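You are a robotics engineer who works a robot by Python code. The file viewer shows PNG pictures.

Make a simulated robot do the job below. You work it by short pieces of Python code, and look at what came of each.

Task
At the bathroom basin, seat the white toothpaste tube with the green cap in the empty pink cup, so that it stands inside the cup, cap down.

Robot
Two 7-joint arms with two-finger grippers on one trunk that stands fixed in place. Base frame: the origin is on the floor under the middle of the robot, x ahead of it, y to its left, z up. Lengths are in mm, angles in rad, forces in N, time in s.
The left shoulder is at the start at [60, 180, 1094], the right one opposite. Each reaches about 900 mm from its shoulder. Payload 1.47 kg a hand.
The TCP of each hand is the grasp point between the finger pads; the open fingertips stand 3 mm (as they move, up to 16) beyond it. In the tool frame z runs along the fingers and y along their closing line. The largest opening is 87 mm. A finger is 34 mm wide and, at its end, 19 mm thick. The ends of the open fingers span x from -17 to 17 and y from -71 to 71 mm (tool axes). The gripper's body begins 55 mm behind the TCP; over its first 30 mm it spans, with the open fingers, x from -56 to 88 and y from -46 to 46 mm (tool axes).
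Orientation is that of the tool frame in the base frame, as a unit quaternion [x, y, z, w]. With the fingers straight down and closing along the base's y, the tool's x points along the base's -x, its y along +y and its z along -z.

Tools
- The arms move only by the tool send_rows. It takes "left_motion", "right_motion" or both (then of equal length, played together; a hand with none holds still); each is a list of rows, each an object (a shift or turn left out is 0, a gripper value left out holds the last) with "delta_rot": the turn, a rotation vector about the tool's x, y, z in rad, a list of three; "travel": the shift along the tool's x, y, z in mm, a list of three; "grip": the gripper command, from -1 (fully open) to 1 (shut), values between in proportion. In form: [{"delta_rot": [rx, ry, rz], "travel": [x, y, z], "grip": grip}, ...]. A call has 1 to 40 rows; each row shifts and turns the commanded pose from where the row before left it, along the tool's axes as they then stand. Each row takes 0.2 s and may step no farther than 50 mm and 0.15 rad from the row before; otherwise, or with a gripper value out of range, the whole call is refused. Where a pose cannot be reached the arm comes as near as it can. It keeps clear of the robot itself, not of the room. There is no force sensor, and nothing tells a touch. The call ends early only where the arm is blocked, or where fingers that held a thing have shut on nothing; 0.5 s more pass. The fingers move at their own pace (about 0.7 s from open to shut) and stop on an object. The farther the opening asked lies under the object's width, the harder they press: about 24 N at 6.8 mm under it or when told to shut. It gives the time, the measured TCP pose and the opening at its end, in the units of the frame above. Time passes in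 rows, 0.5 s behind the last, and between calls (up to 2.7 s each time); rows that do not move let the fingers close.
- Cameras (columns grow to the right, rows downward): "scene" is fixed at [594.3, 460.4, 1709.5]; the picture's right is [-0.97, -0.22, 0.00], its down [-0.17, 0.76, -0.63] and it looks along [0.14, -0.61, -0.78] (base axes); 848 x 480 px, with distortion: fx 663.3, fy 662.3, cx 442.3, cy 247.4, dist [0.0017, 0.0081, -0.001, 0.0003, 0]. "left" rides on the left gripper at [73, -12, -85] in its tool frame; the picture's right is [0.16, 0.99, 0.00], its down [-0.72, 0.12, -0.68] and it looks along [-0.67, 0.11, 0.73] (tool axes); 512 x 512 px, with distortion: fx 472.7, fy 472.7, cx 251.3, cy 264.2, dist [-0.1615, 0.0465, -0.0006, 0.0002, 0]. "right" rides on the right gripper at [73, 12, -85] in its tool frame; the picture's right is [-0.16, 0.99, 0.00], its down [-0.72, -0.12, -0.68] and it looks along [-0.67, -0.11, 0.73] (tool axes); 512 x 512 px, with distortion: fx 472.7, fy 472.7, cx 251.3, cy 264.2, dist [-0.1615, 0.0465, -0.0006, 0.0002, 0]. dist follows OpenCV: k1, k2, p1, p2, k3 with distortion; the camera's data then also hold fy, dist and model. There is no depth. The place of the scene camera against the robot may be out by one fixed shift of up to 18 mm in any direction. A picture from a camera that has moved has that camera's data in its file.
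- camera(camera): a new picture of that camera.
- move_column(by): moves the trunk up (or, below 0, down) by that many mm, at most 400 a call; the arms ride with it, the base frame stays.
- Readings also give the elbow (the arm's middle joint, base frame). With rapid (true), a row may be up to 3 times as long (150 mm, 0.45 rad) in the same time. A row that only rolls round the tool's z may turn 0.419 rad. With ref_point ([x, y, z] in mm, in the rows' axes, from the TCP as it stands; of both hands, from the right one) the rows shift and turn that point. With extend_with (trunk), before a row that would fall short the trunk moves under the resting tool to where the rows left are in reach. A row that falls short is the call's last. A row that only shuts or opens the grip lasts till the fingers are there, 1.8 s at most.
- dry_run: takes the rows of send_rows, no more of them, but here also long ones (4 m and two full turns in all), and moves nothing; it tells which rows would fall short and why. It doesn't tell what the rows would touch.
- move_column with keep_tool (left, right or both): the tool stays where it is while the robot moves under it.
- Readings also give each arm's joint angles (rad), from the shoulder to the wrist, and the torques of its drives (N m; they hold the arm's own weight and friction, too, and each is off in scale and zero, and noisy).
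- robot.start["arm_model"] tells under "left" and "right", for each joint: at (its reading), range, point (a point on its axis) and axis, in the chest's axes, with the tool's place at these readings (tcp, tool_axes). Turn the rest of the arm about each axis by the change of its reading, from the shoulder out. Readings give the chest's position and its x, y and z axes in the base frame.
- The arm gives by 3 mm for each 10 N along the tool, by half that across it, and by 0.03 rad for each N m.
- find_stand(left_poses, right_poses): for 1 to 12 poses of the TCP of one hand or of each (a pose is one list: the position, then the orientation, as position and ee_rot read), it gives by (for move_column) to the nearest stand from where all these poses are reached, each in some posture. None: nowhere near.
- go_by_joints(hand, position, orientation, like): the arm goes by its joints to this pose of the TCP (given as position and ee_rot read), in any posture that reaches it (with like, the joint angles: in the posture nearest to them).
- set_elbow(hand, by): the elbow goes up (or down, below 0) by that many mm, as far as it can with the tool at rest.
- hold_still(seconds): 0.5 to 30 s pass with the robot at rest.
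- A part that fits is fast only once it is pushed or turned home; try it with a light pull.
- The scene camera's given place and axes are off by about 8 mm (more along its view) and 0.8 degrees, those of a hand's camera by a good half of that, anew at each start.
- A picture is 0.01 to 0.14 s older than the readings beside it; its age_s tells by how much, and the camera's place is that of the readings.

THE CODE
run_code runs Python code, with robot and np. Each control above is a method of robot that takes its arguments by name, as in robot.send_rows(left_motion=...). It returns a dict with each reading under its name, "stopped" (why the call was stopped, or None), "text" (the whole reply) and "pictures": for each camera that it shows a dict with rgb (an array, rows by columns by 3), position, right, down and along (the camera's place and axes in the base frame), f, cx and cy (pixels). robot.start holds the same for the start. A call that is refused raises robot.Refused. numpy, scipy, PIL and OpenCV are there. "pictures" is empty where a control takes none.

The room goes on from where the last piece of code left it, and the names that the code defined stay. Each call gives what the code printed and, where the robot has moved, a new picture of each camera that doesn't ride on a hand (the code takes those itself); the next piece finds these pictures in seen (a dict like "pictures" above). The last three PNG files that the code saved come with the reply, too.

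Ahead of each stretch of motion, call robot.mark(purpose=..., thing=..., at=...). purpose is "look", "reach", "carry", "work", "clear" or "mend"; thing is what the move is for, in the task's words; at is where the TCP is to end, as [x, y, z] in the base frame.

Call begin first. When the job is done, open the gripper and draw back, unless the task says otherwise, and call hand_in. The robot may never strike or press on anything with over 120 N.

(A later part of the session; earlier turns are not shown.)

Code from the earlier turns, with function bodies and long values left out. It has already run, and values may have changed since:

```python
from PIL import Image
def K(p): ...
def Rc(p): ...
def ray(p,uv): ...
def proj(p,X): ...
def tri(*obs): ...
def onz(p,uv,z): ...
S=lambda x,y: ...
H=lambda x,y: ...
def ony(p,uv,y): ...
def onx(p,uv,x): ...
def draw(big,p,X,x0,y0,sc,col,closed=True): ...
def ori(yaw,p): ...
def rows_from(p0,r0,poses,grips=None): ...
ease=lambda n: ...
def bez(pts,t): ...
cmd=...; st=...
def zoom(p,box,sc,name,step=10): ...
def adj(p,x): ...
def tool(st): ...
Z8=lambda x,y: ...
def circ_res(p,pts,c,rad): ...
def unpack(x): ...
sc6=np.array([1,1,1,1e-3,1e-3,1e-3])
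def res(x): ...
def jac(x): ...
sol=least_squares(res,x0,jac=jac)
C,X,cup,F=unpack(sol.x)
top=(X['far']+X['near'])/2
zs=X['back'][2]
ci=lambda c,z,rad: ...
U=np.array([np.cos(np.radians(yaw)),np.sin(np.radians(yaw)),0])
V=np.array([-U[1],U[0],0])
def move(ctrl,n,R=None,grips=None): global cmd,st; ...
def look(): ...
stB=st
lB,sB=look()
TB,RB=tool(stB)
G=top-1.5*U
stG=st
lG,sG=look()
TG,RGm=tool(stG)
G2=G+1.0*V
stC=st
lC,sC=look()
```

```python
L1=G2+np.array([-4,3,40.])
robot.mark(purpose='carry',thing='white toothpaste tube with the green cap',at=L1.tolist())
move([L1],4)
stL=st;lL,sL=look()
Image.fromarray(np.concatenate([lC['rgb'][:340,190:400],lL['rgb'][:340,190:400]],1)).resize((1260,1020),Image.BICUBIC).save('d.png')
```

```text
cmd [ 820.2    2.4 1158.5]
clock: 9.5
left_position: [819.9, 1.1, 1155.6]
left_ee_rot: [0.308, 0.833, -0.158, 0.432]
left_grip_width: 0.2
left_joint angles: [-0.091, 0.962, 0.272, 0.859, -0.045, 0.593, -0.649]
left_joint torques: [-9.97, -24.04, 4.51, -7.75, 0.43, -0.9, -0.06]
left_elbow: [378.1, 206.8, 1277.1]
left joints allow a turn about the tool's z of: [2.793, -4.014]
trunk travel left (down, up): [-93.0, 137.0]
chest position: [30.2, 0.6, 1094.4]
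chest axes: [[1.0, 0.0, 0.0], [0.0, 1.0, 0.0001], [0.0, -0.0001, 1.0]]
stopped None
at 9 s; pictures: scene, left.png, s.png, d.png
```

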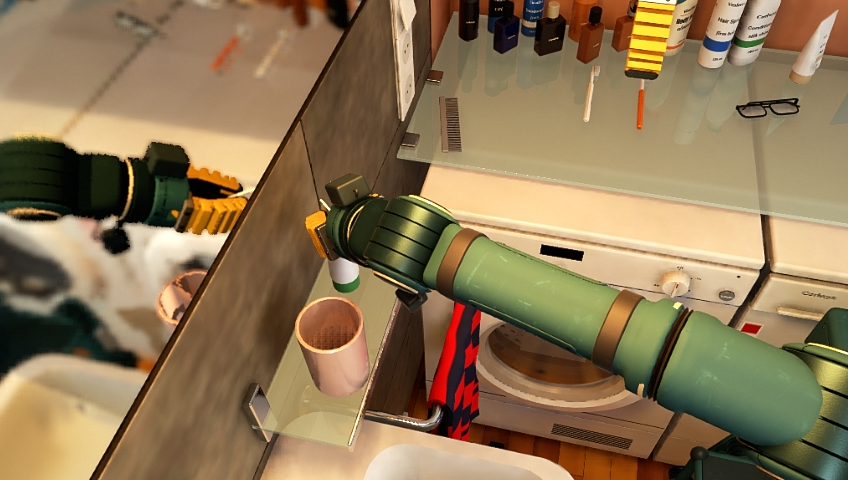

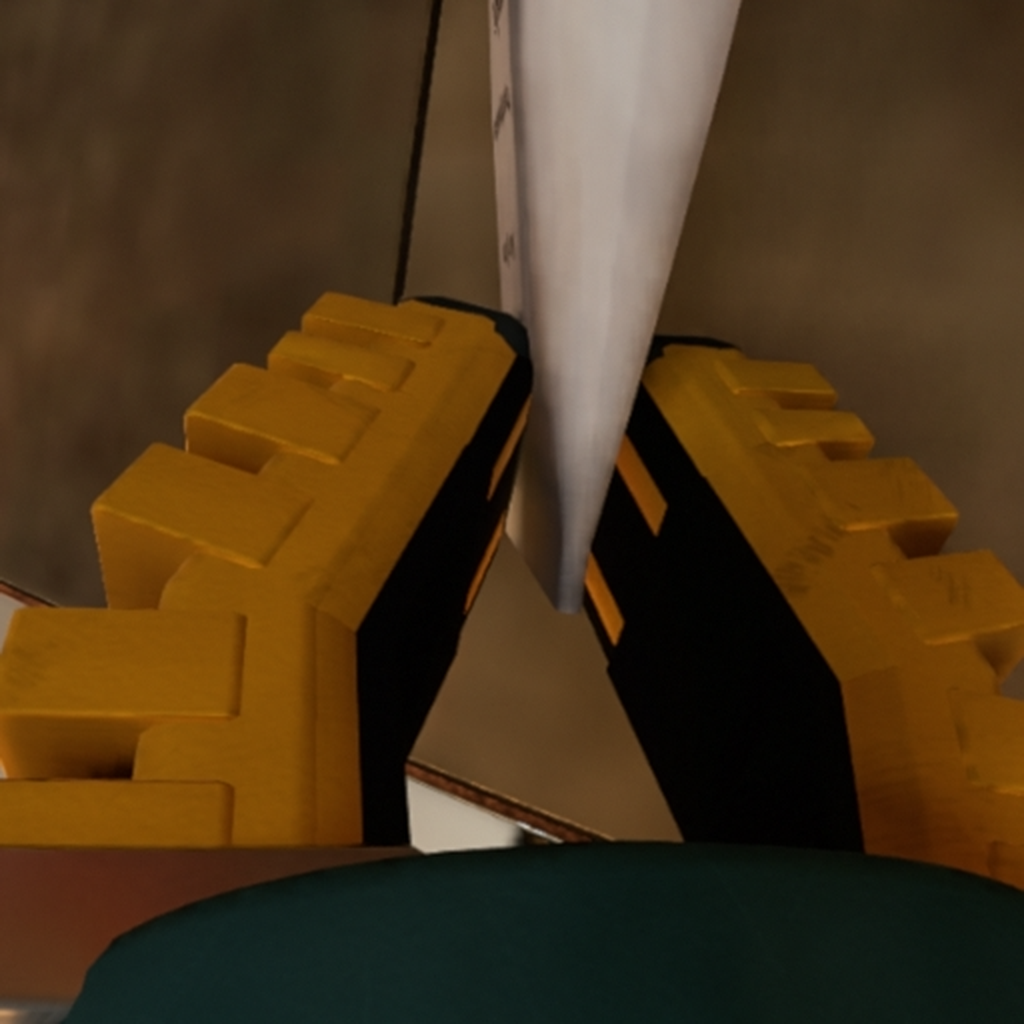

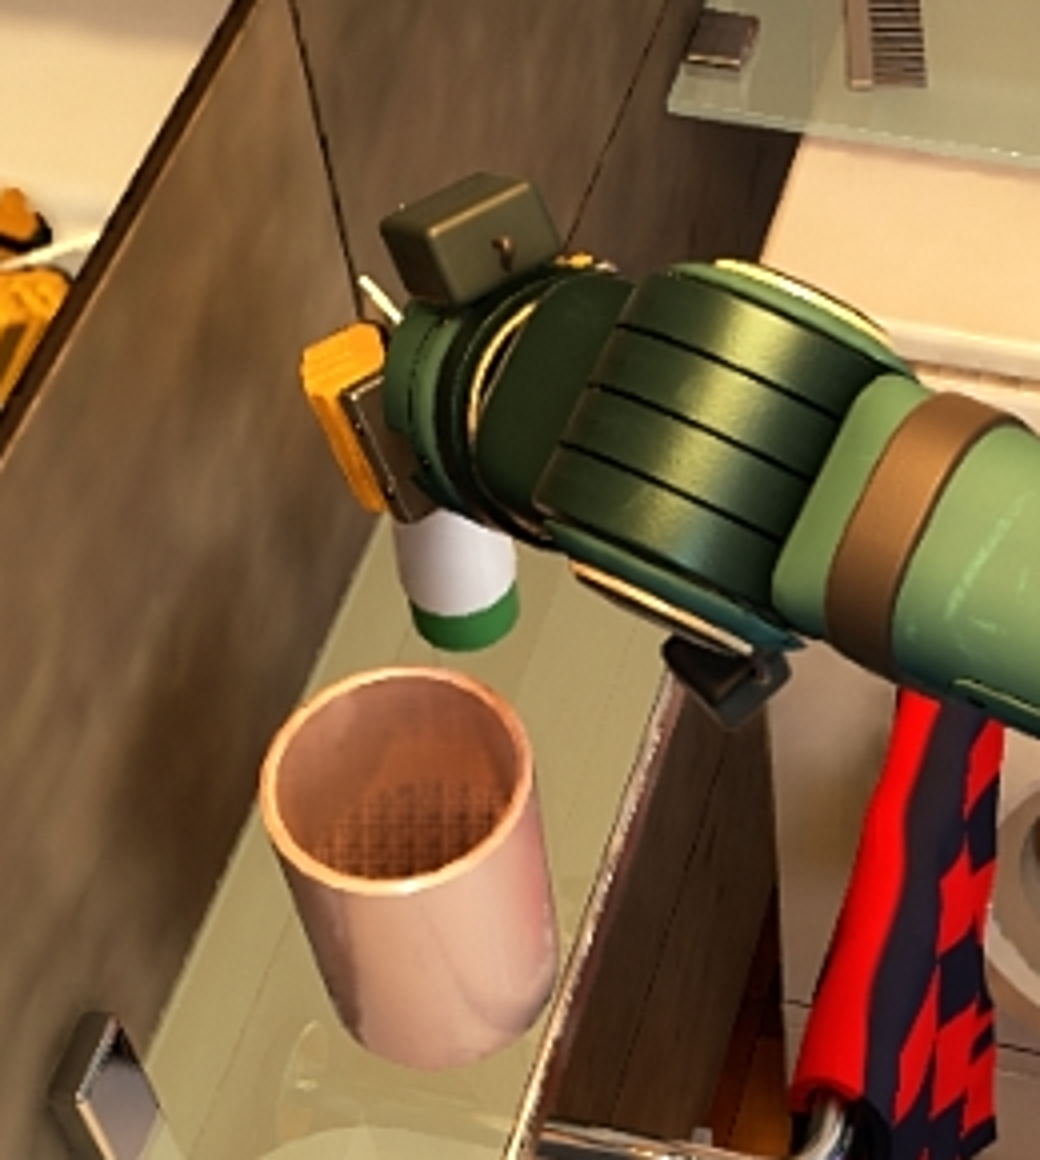

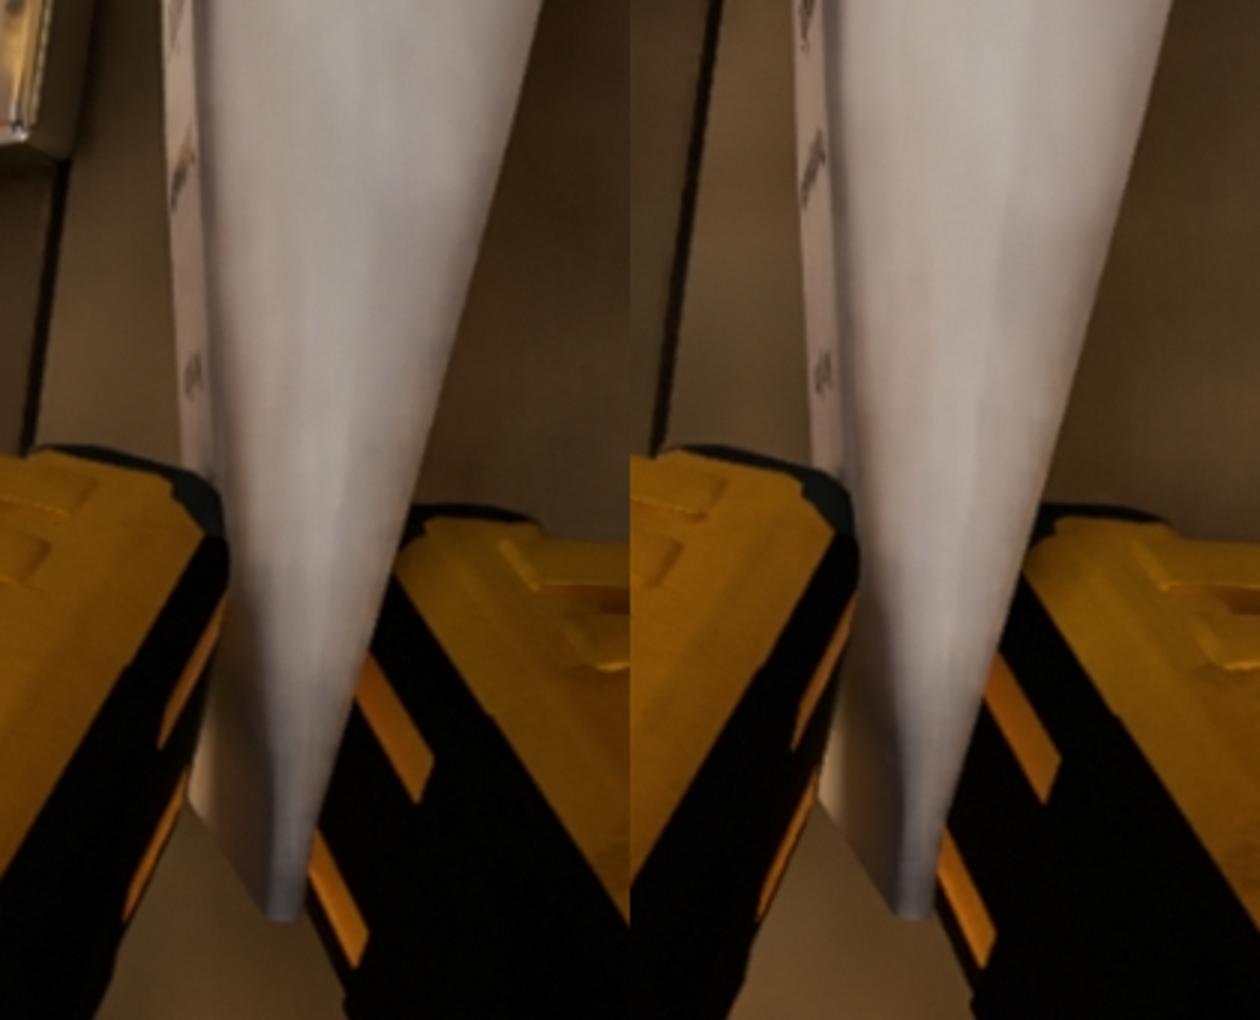

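```python
O=np.array([797.5,103.5,1243.])
ctrl=[(817,3,1262),(812,25,1262),O]
pts=np.array([bez([cmd[0]]+ctrl,t) for t in np.linspace(0,1,60)])
gap=np.hypot(np.maximum(np.linalg.norm(pts[:,:2]-cup[:2],axis=1)-37.3-17,0),np.maximum(pts[:,2]-3-121-cup[2],0))
print('least gap',gap.min());assert gap.min()>14
robot.mark(purpose='carry',thing='white toothpaste tube with the green cap',at=O.tolist())
move(ctrl,11)
stO=st;lO,sO=look()
def overlay(sp,stx,name,box=(250,200,420,410)):
    TC,RC=tool(stC);T,R=tool(stx)
    f=lambda Q:T+R.apply(RC.inv().apply(Q-TC))
    big=np.array(Image.fromarray(sp['rgb']).crop(box).resize(((box[2]-box[0])*6,(box[3]-box[1])*6),Image.BICUBIC))
    draw(big,C['s'],f(ci(top,zs,15)),box[0],box[1],6,(0,255,255))
    draw(big,C['s'],ci(cup,f(ci(top,zs,15))[:,2].mean(),15),box[0],box[1],6,(255,0,255))
    draw(big,C['s'],ci(cup,cup[2],cup[3]),box[0],box[1],6,(255,0,255))
    Image.fromarray(big).save(name)
overlay(sL,stL,'s.png');overlay(sO,stO,'d.png')
```

```text
least gap 16.29384897959858
cmd [ 797.5  103.5 1243. ]
clock: 12.0
left_position: [797.7, 102.3, 1241.0]
left_ee_rot: [0.308, 0.833, -0.158, 0.432]
left_grip_width: 0.2
left_joint angles: [0.03, 0.798, 0.321, 0.84, 0.007, 0.798, -0.733]
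left_joint torques: [-9.79, -21.94, 4.48, -7.62, 0.56, -0.83, 0.0]
left_elbow: [343.5, 253.6, 1310.8]
left joints allow a turn about the tool's z of: [2.618, -4.014]
trunk travel left (down, up): [-93.0, 137.0]
chest position: [30.4, 0.6, 1094.4]
chest axes: [[1.0, 0.0, -0.0002], [0.0, 1.0, 0.0001], [0.0002, -0.0001, 1.0]]
stopped None
at 12 s; pictures: scene, left.png, s.png, d.png
```

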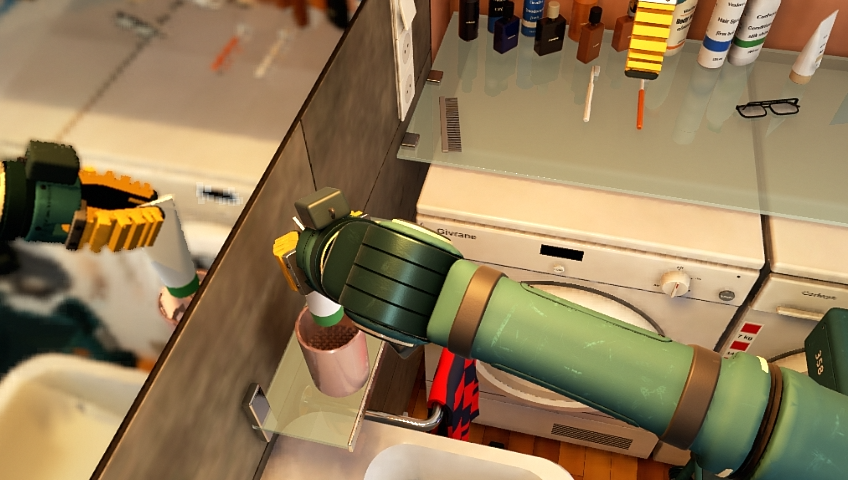

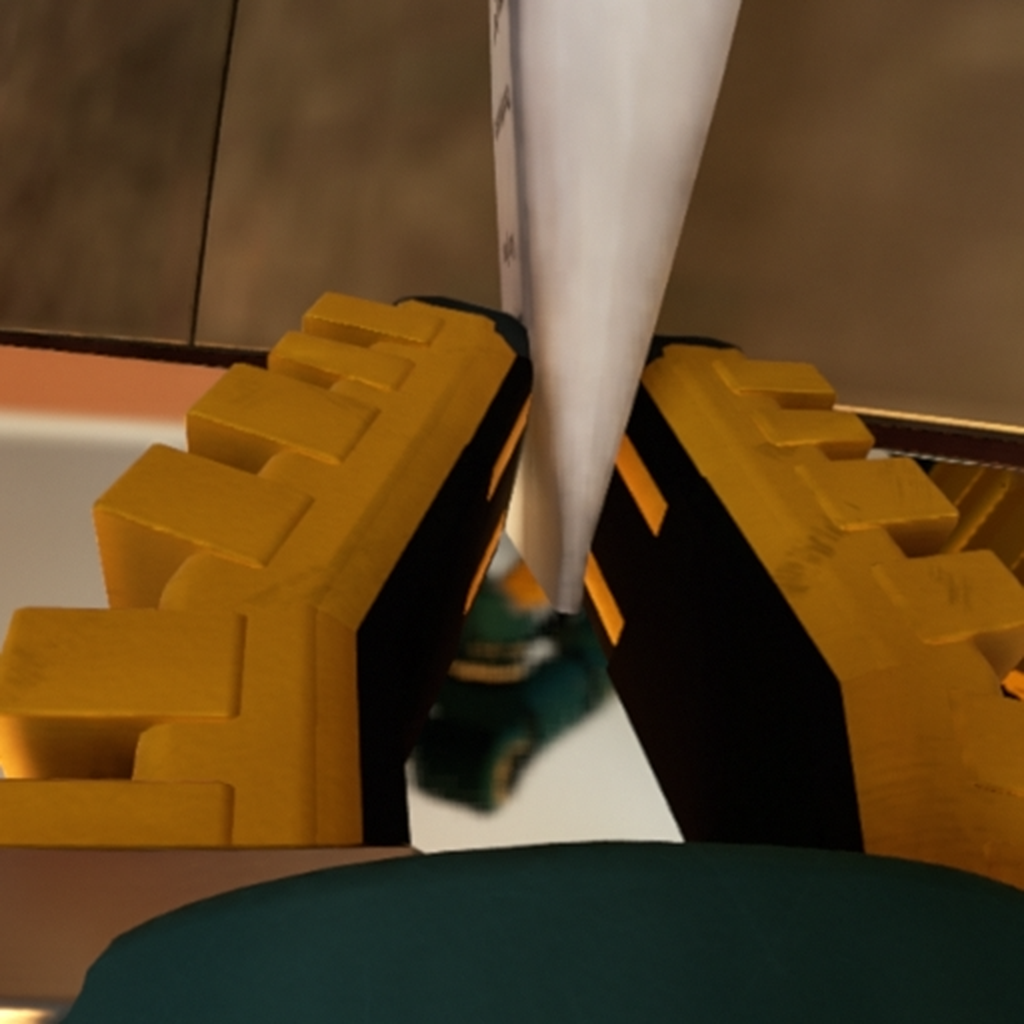

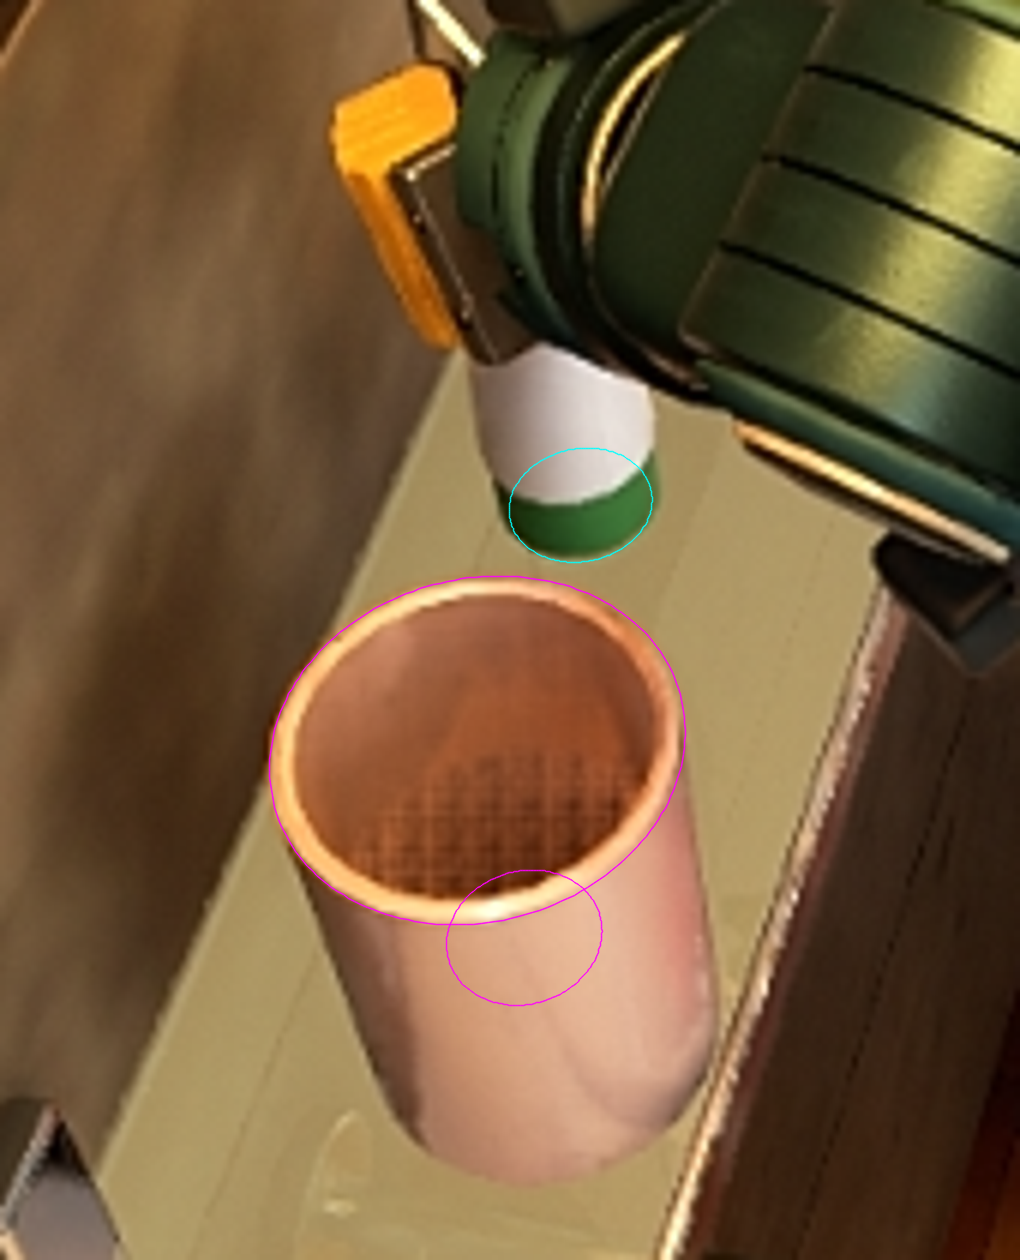

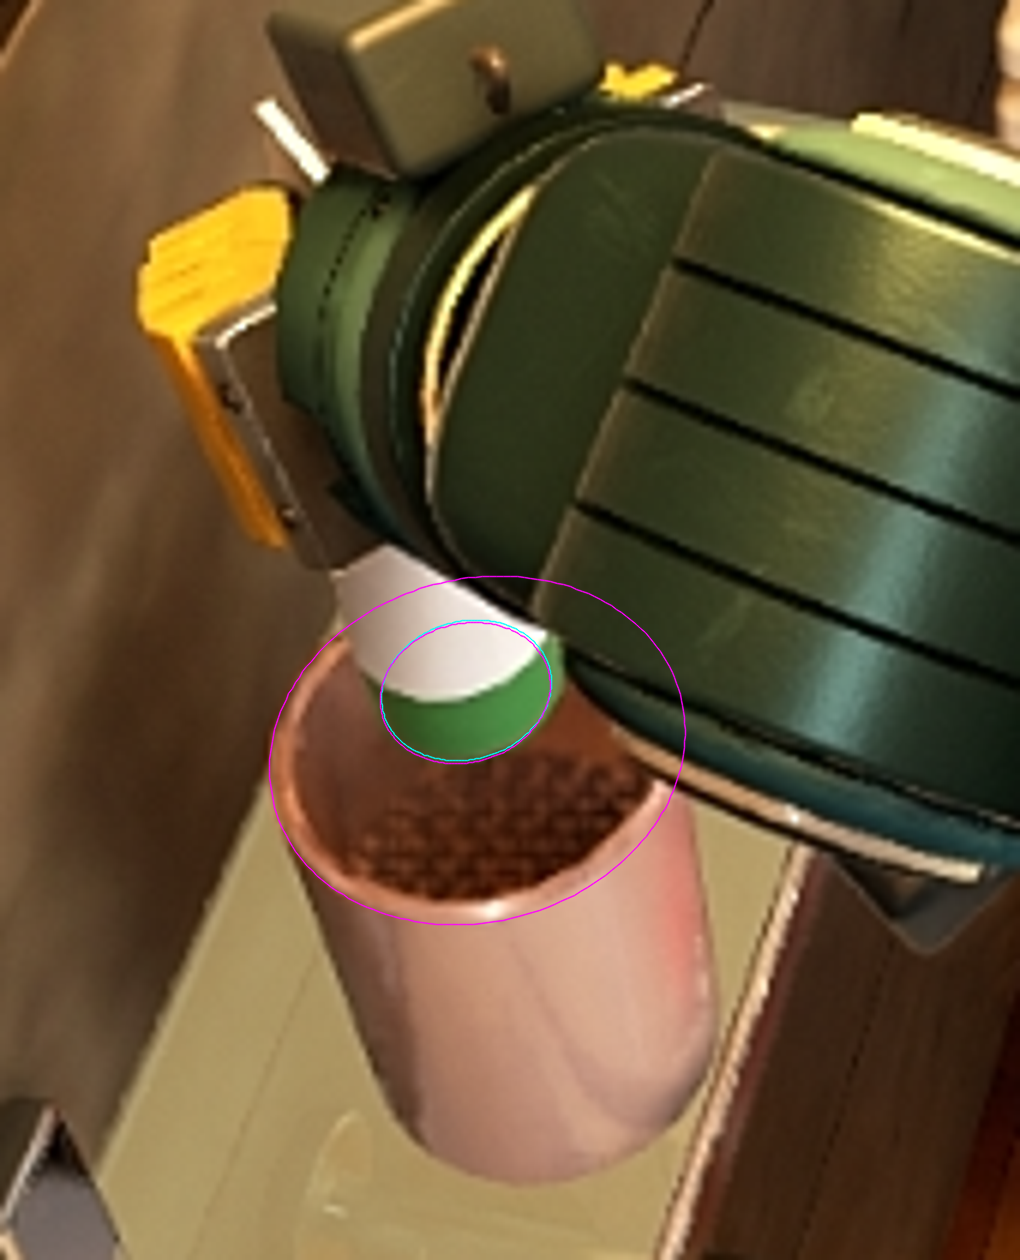

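```python
D=np.array([797.5,103.5,1128.])
robot.mark(purpose='carry',thing='white toothpaste tube with the green cap',at=D.tolist())
move([D],11)
stD=st;lD,sD=look()
cc=adj(lD,sol.x[6:12]*sc6)
big=np.array(Image.fromarray(lD['rgb']).resize((1024,1024),Image.LANCZOS));draw(big,cc,ci(cup,cup[2],cup[3]),0,0,2,(0,255,255));Image.fromarray(big).save('left.png')
```

```text
cmd [ 797.5  103.5 1128. ]
clock: 14.7
left_position: [797.7, 103.2, 1125.6]
left_ee_rot: [0.309, 0.832, -0.159, 0.432]
left_grip_width: 0.2
left_joint angles: [0.157, 0.84, 0.384, 1.112, 0.044, 0.52, -0.867]
left_joint torques: [-10.27, -23.0, 5.65, -7.05, 0.39, -0.81, 0.05]
left_elbow: [353.1, 285.2, 1285.3]
left joints allow a turn about the tool's z of: [2.618, -4.363]
trunk travel left (down, up): [-93.0, 137.0]
chest position: [30.3, 0.6, 1094.4]
chest axes: [[1.0, 0.0, -0.0001], [0.0, 1.0, 0.0001], [0.0001, -0.0001, 1.0]]
stopped None
at 15 s; pictures: scene, s.png, left.png
```

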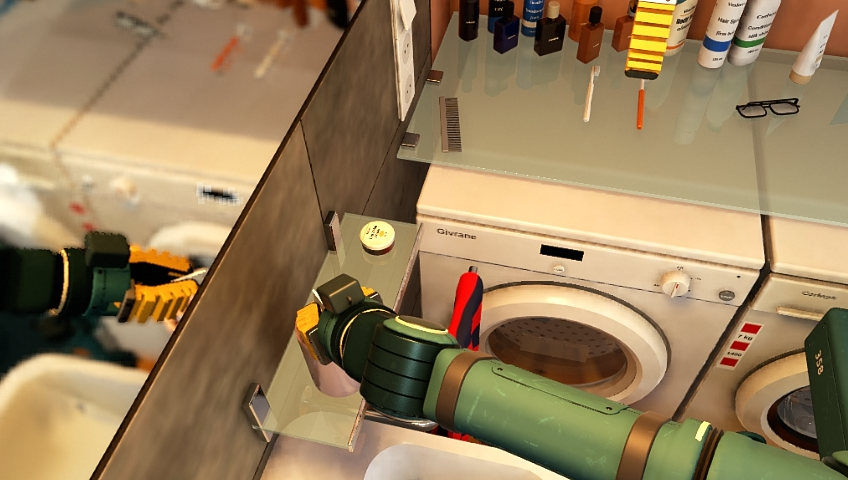

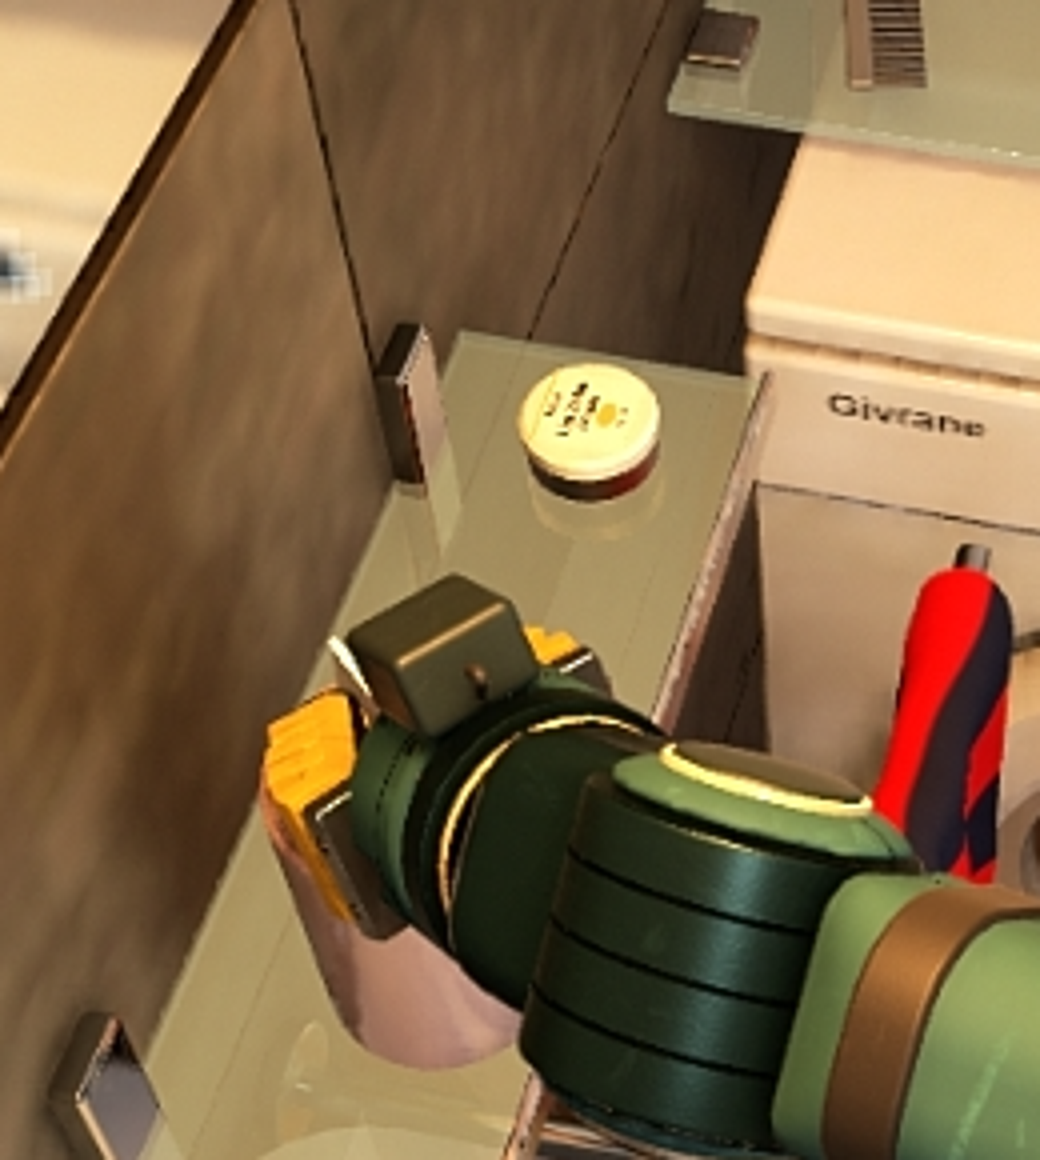

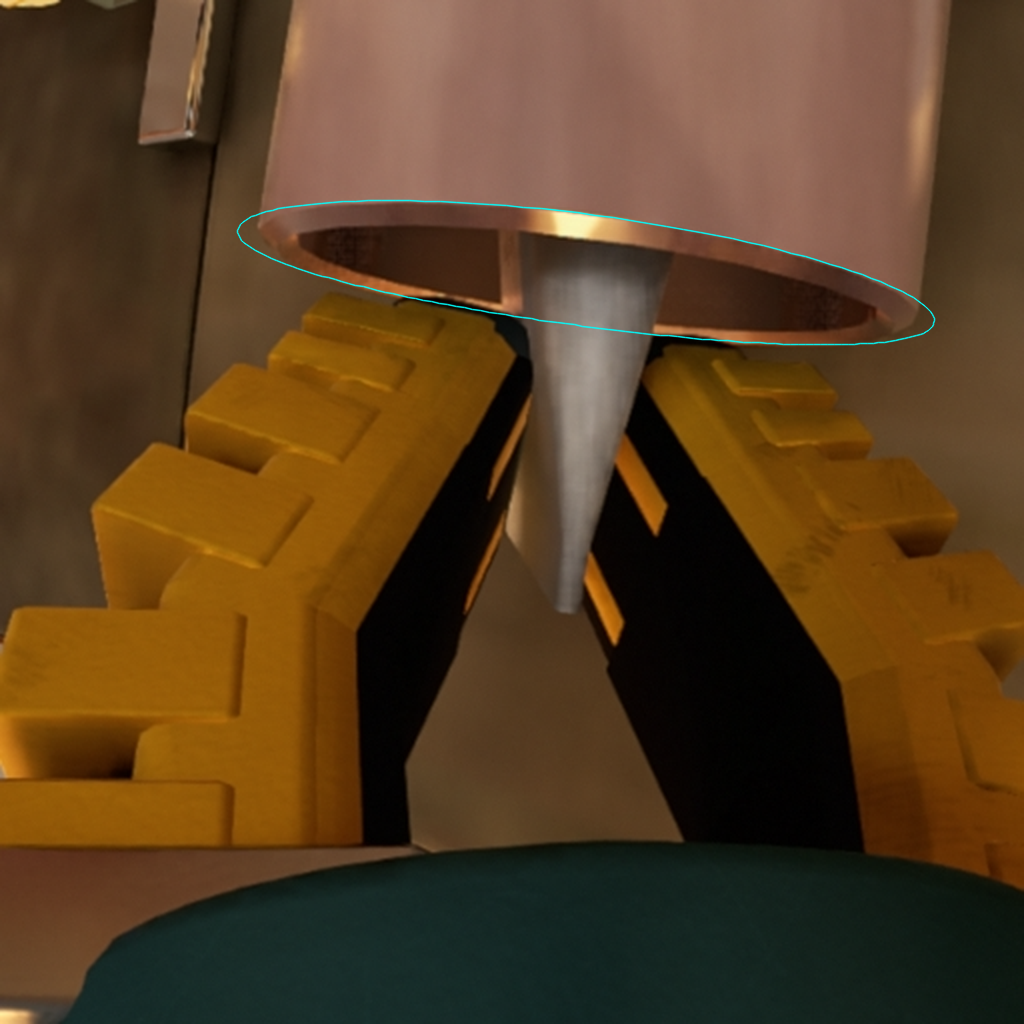

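```python
D2=D-[0,0,4.]
robot.mark(purpose='carry',thing='white toothpaste tube with the green cap',at=D2.tolist())
move([D2],2)
stE=st;lE,sE=look()
Image.fromarray(np.concatenate([lD['rgb'][:340,190:400],lE['rgb'][:340,190:400]],1)).resize((1260,1020),Image.BICUBIC).save('d.png')
```

```text
cmd [ 797.5  103.5 1124. ]
clock: 15.5
left_position: [798.3, 103.1, 1122.8]
left_ee_rot: [0.308, 0.832, -0.158, 0.432]
left_grip_width: 0.2
left_joint angles: [0.159, 0.843, 0.386, 1.115, 0.044, 0.513, -0.871]
left_joint torques: [-9.7, -22.61, 5.87, -7.2, 0.43, -0.82, -0.01]
left_elbow: [350.7, 284.1, 1287.1]
left joints allow a turn about the tool's z of: [2.618, -4.363]
trunk travel left (down, up): [-93.0, 137.0]
chest position: [30.3, 0.7, 1094.4]
chest axes: [[1.0, 0.0, -0.0001], [0.0, 1.0, 0.0], [0.0001, 0.0, 1.0]]
stopped None
at 15 s; pictures: scene, left.png, s.png, d.png
```

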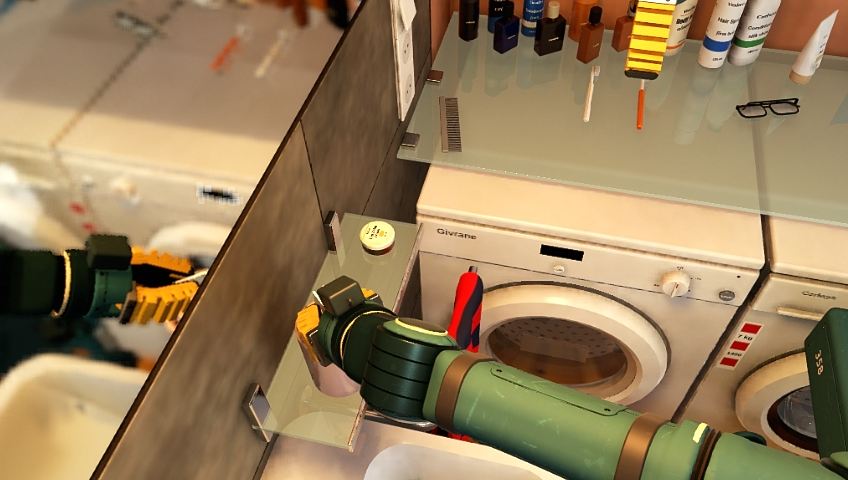

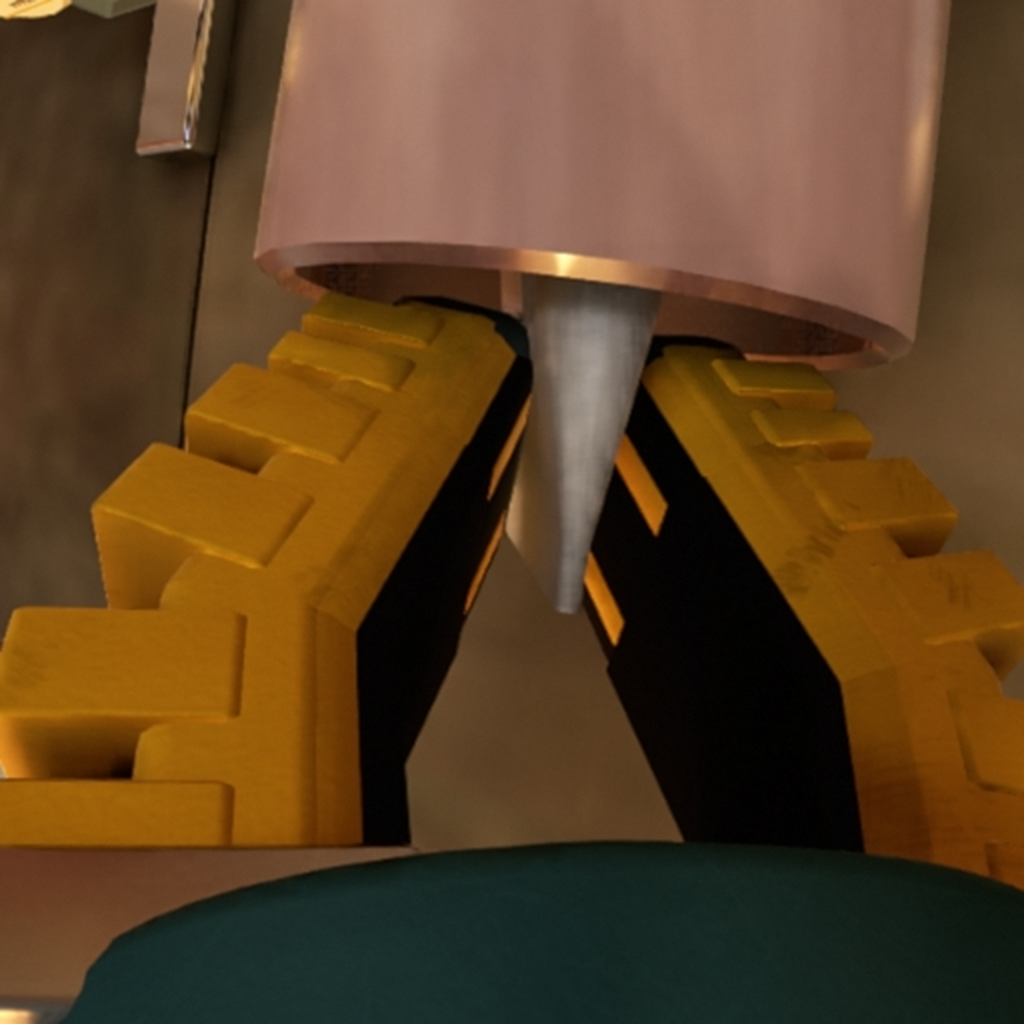

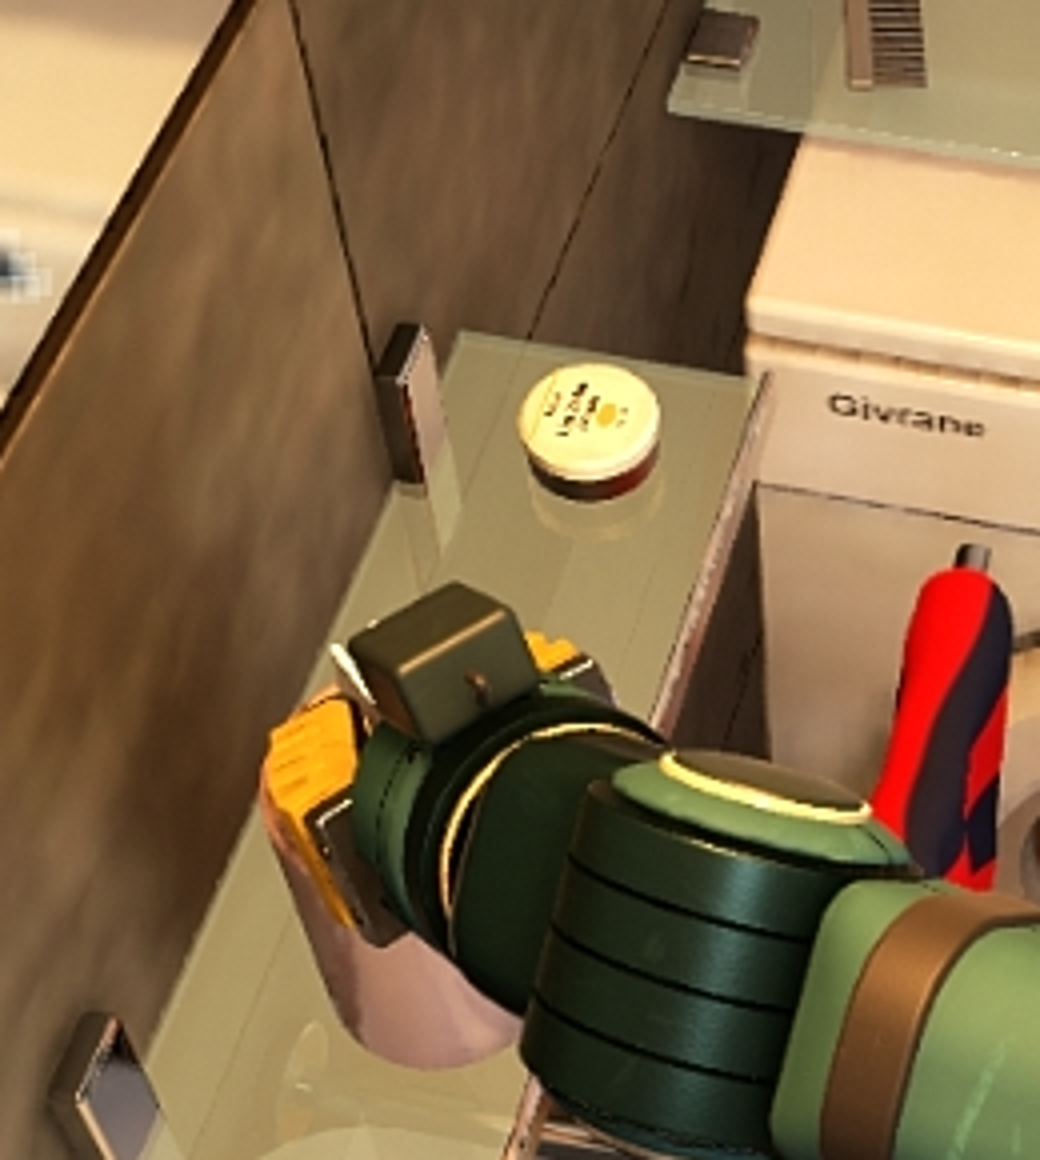

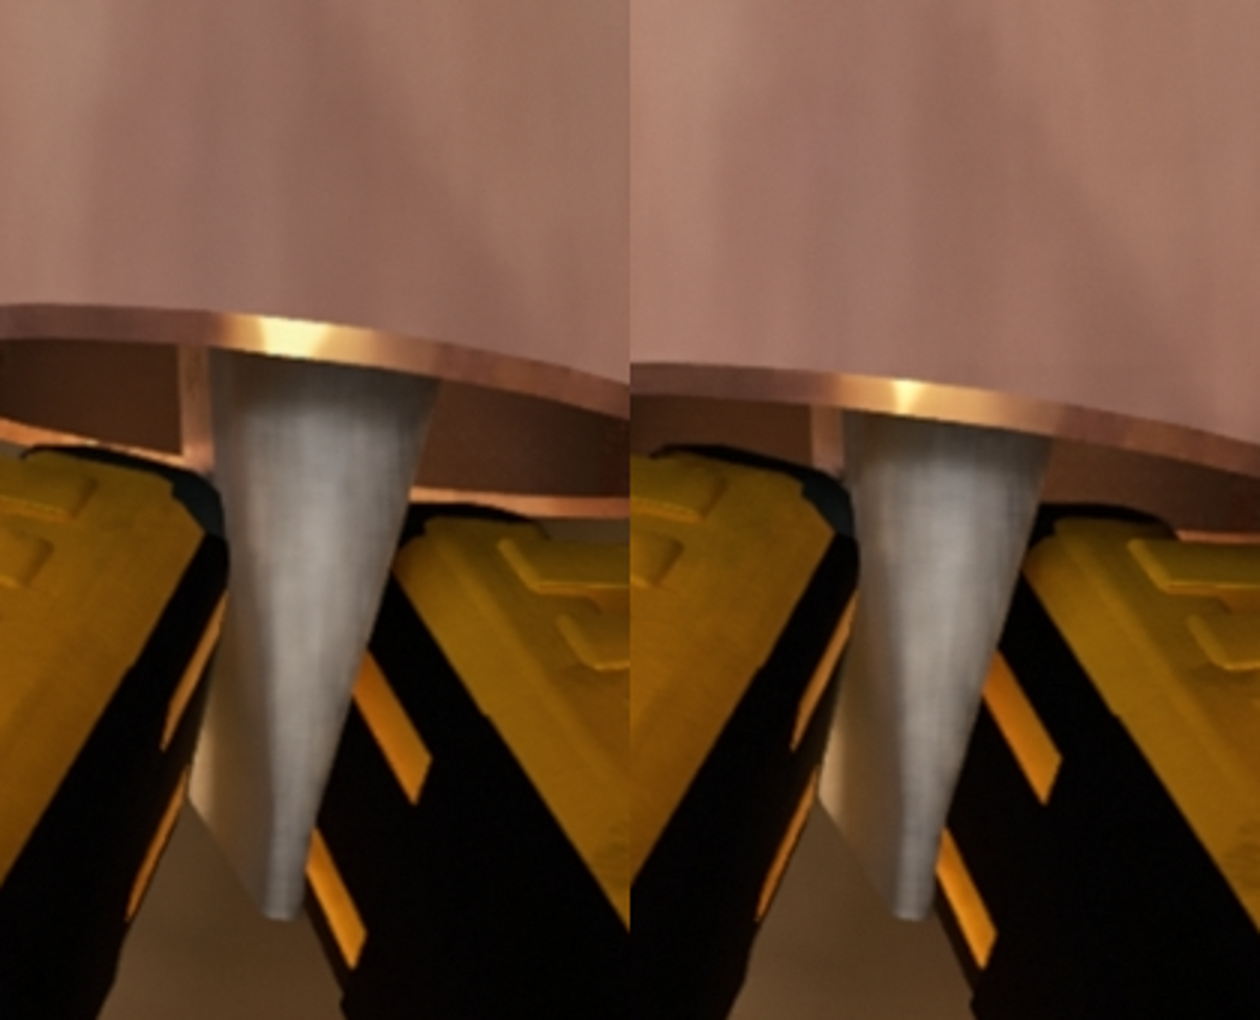

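```python
D3=D2-[0,0,2.]
robot.mark(purpose='carry',thing='white toothpaste tube with the green cap',at=D3.tolist())
move([D3],1)
stF=st;lF,sF=look()
```

```text
cmd [ 797.5  103.5 1122. ]
clock: 15.9
left_position: [797.6, 103.1, 1121.4]
left_ee_rot: [0.308, 0.832, -0.158, 0.432]
left_grip_width: 1.7
left_joint angles: [0.161, 0.843, 0.387, 1.117, 0.044, 0.511, -0.873]
left_joint torques: [-8.95, -21.5, 5.66, -6.15, 0.46, -0.66, -0.06]
left_elbow: [354.6, 285.6, 1285.1]
left joints allow a turn about the tool's z of: [2.618, -4.363]
trunk travel left (down, up): [-93.0, 137.0]
chest position: [30.1, 0.7, 1094.4]
chest axes: [[1.0, 0.0, 0.0001], [0.0, 1.0, 0.0], [-0.0001, 0.0, 1.0]]
stopped None
at 16 s; pictures: scene, left.png, s.png
```

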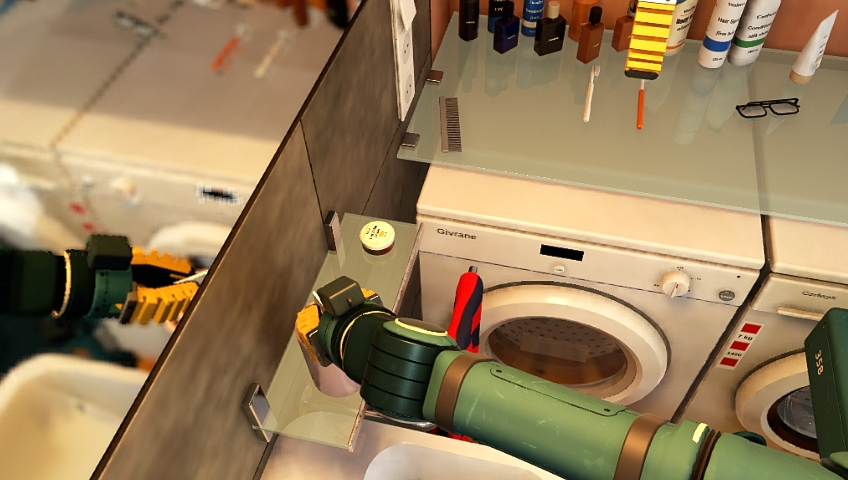

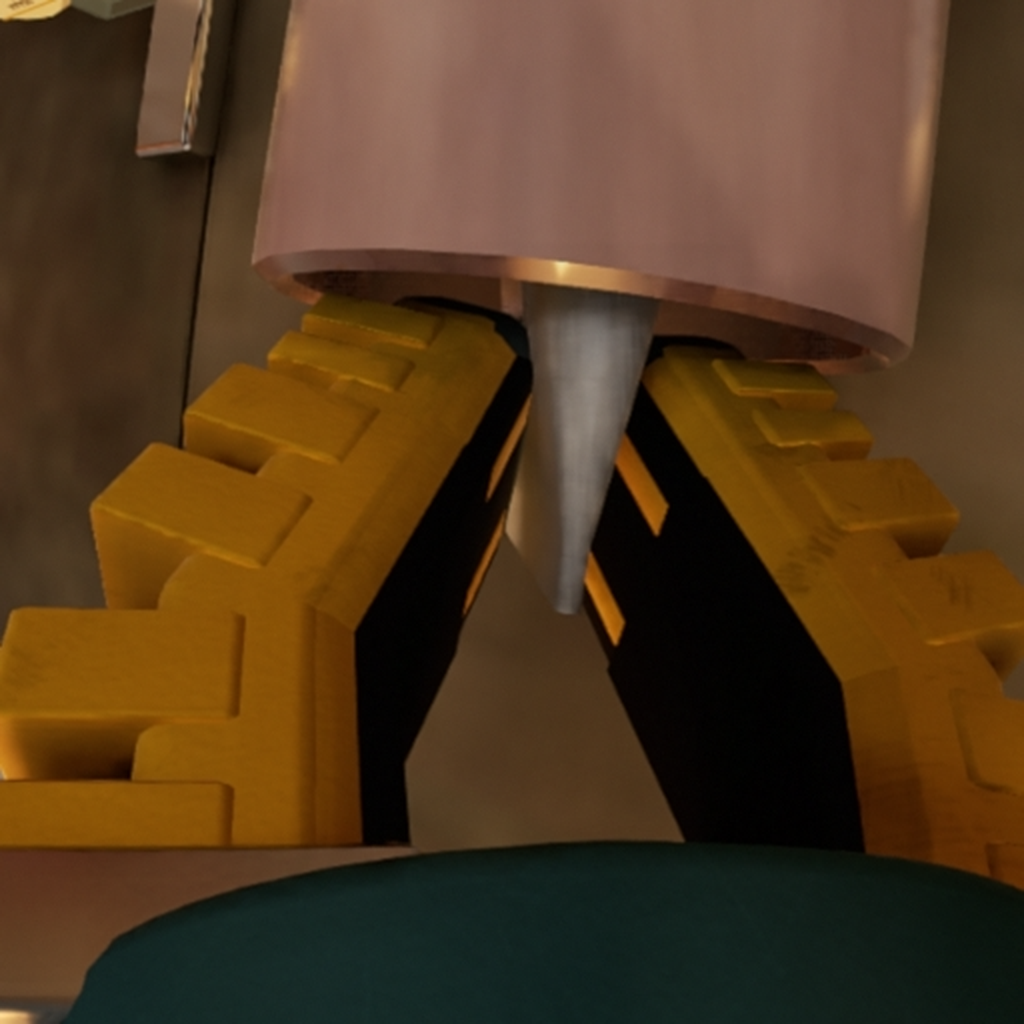

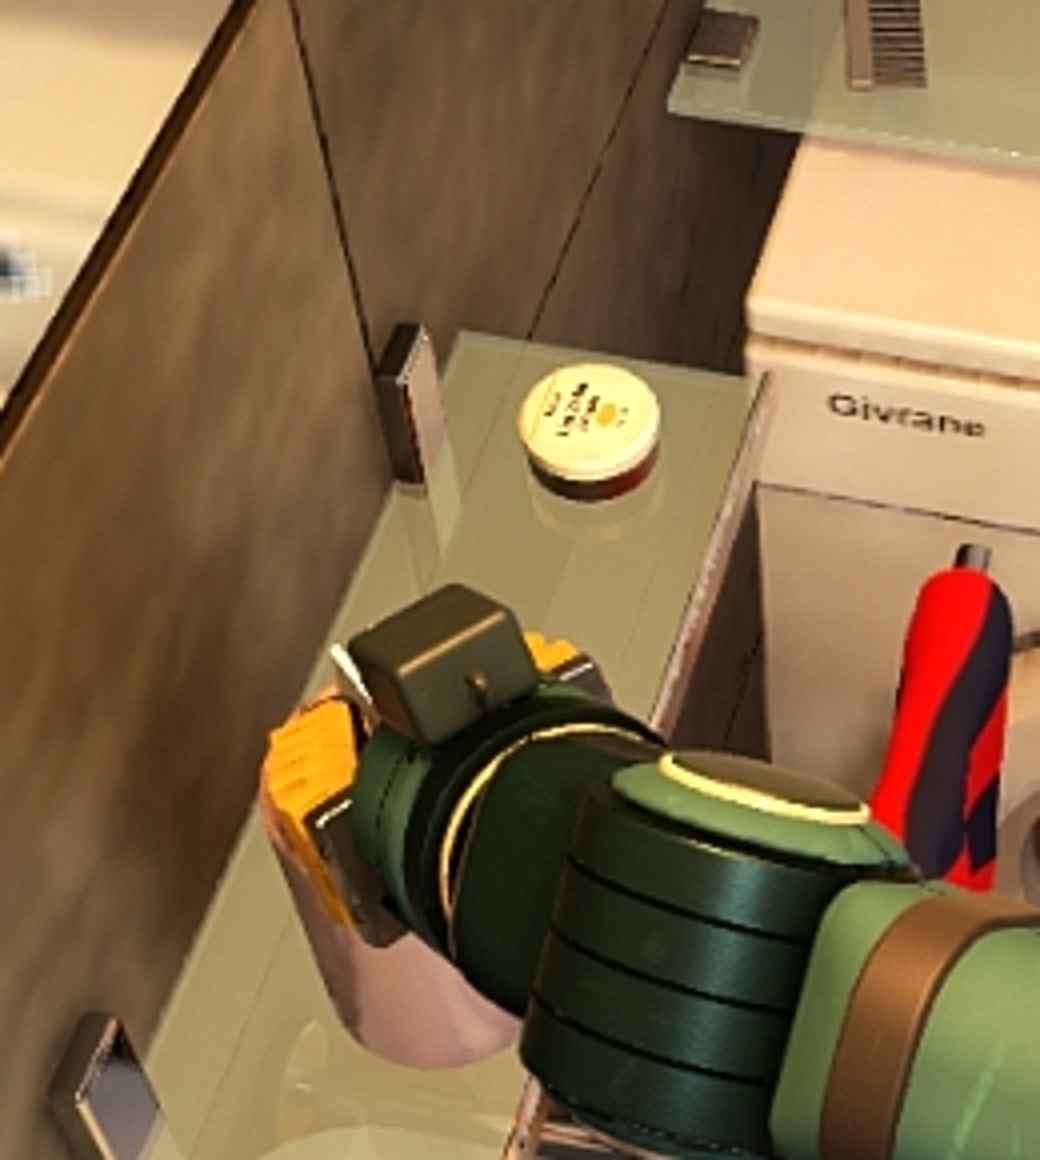

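```python
robot.mark(purpose='clear',thing='white toothpaste tube with the green cap',at=D3.tolist())
st=robot.send_rows(left_motion=[{'grip':0.52}]);print(st['left_grip_width'],st['left_position'],st['stopped'])
lH,sH=look()
```

```text
22.9 [796.3, 102.7, 1122.0] None
at 16 s; pictures: scene, left.png, s.png
```

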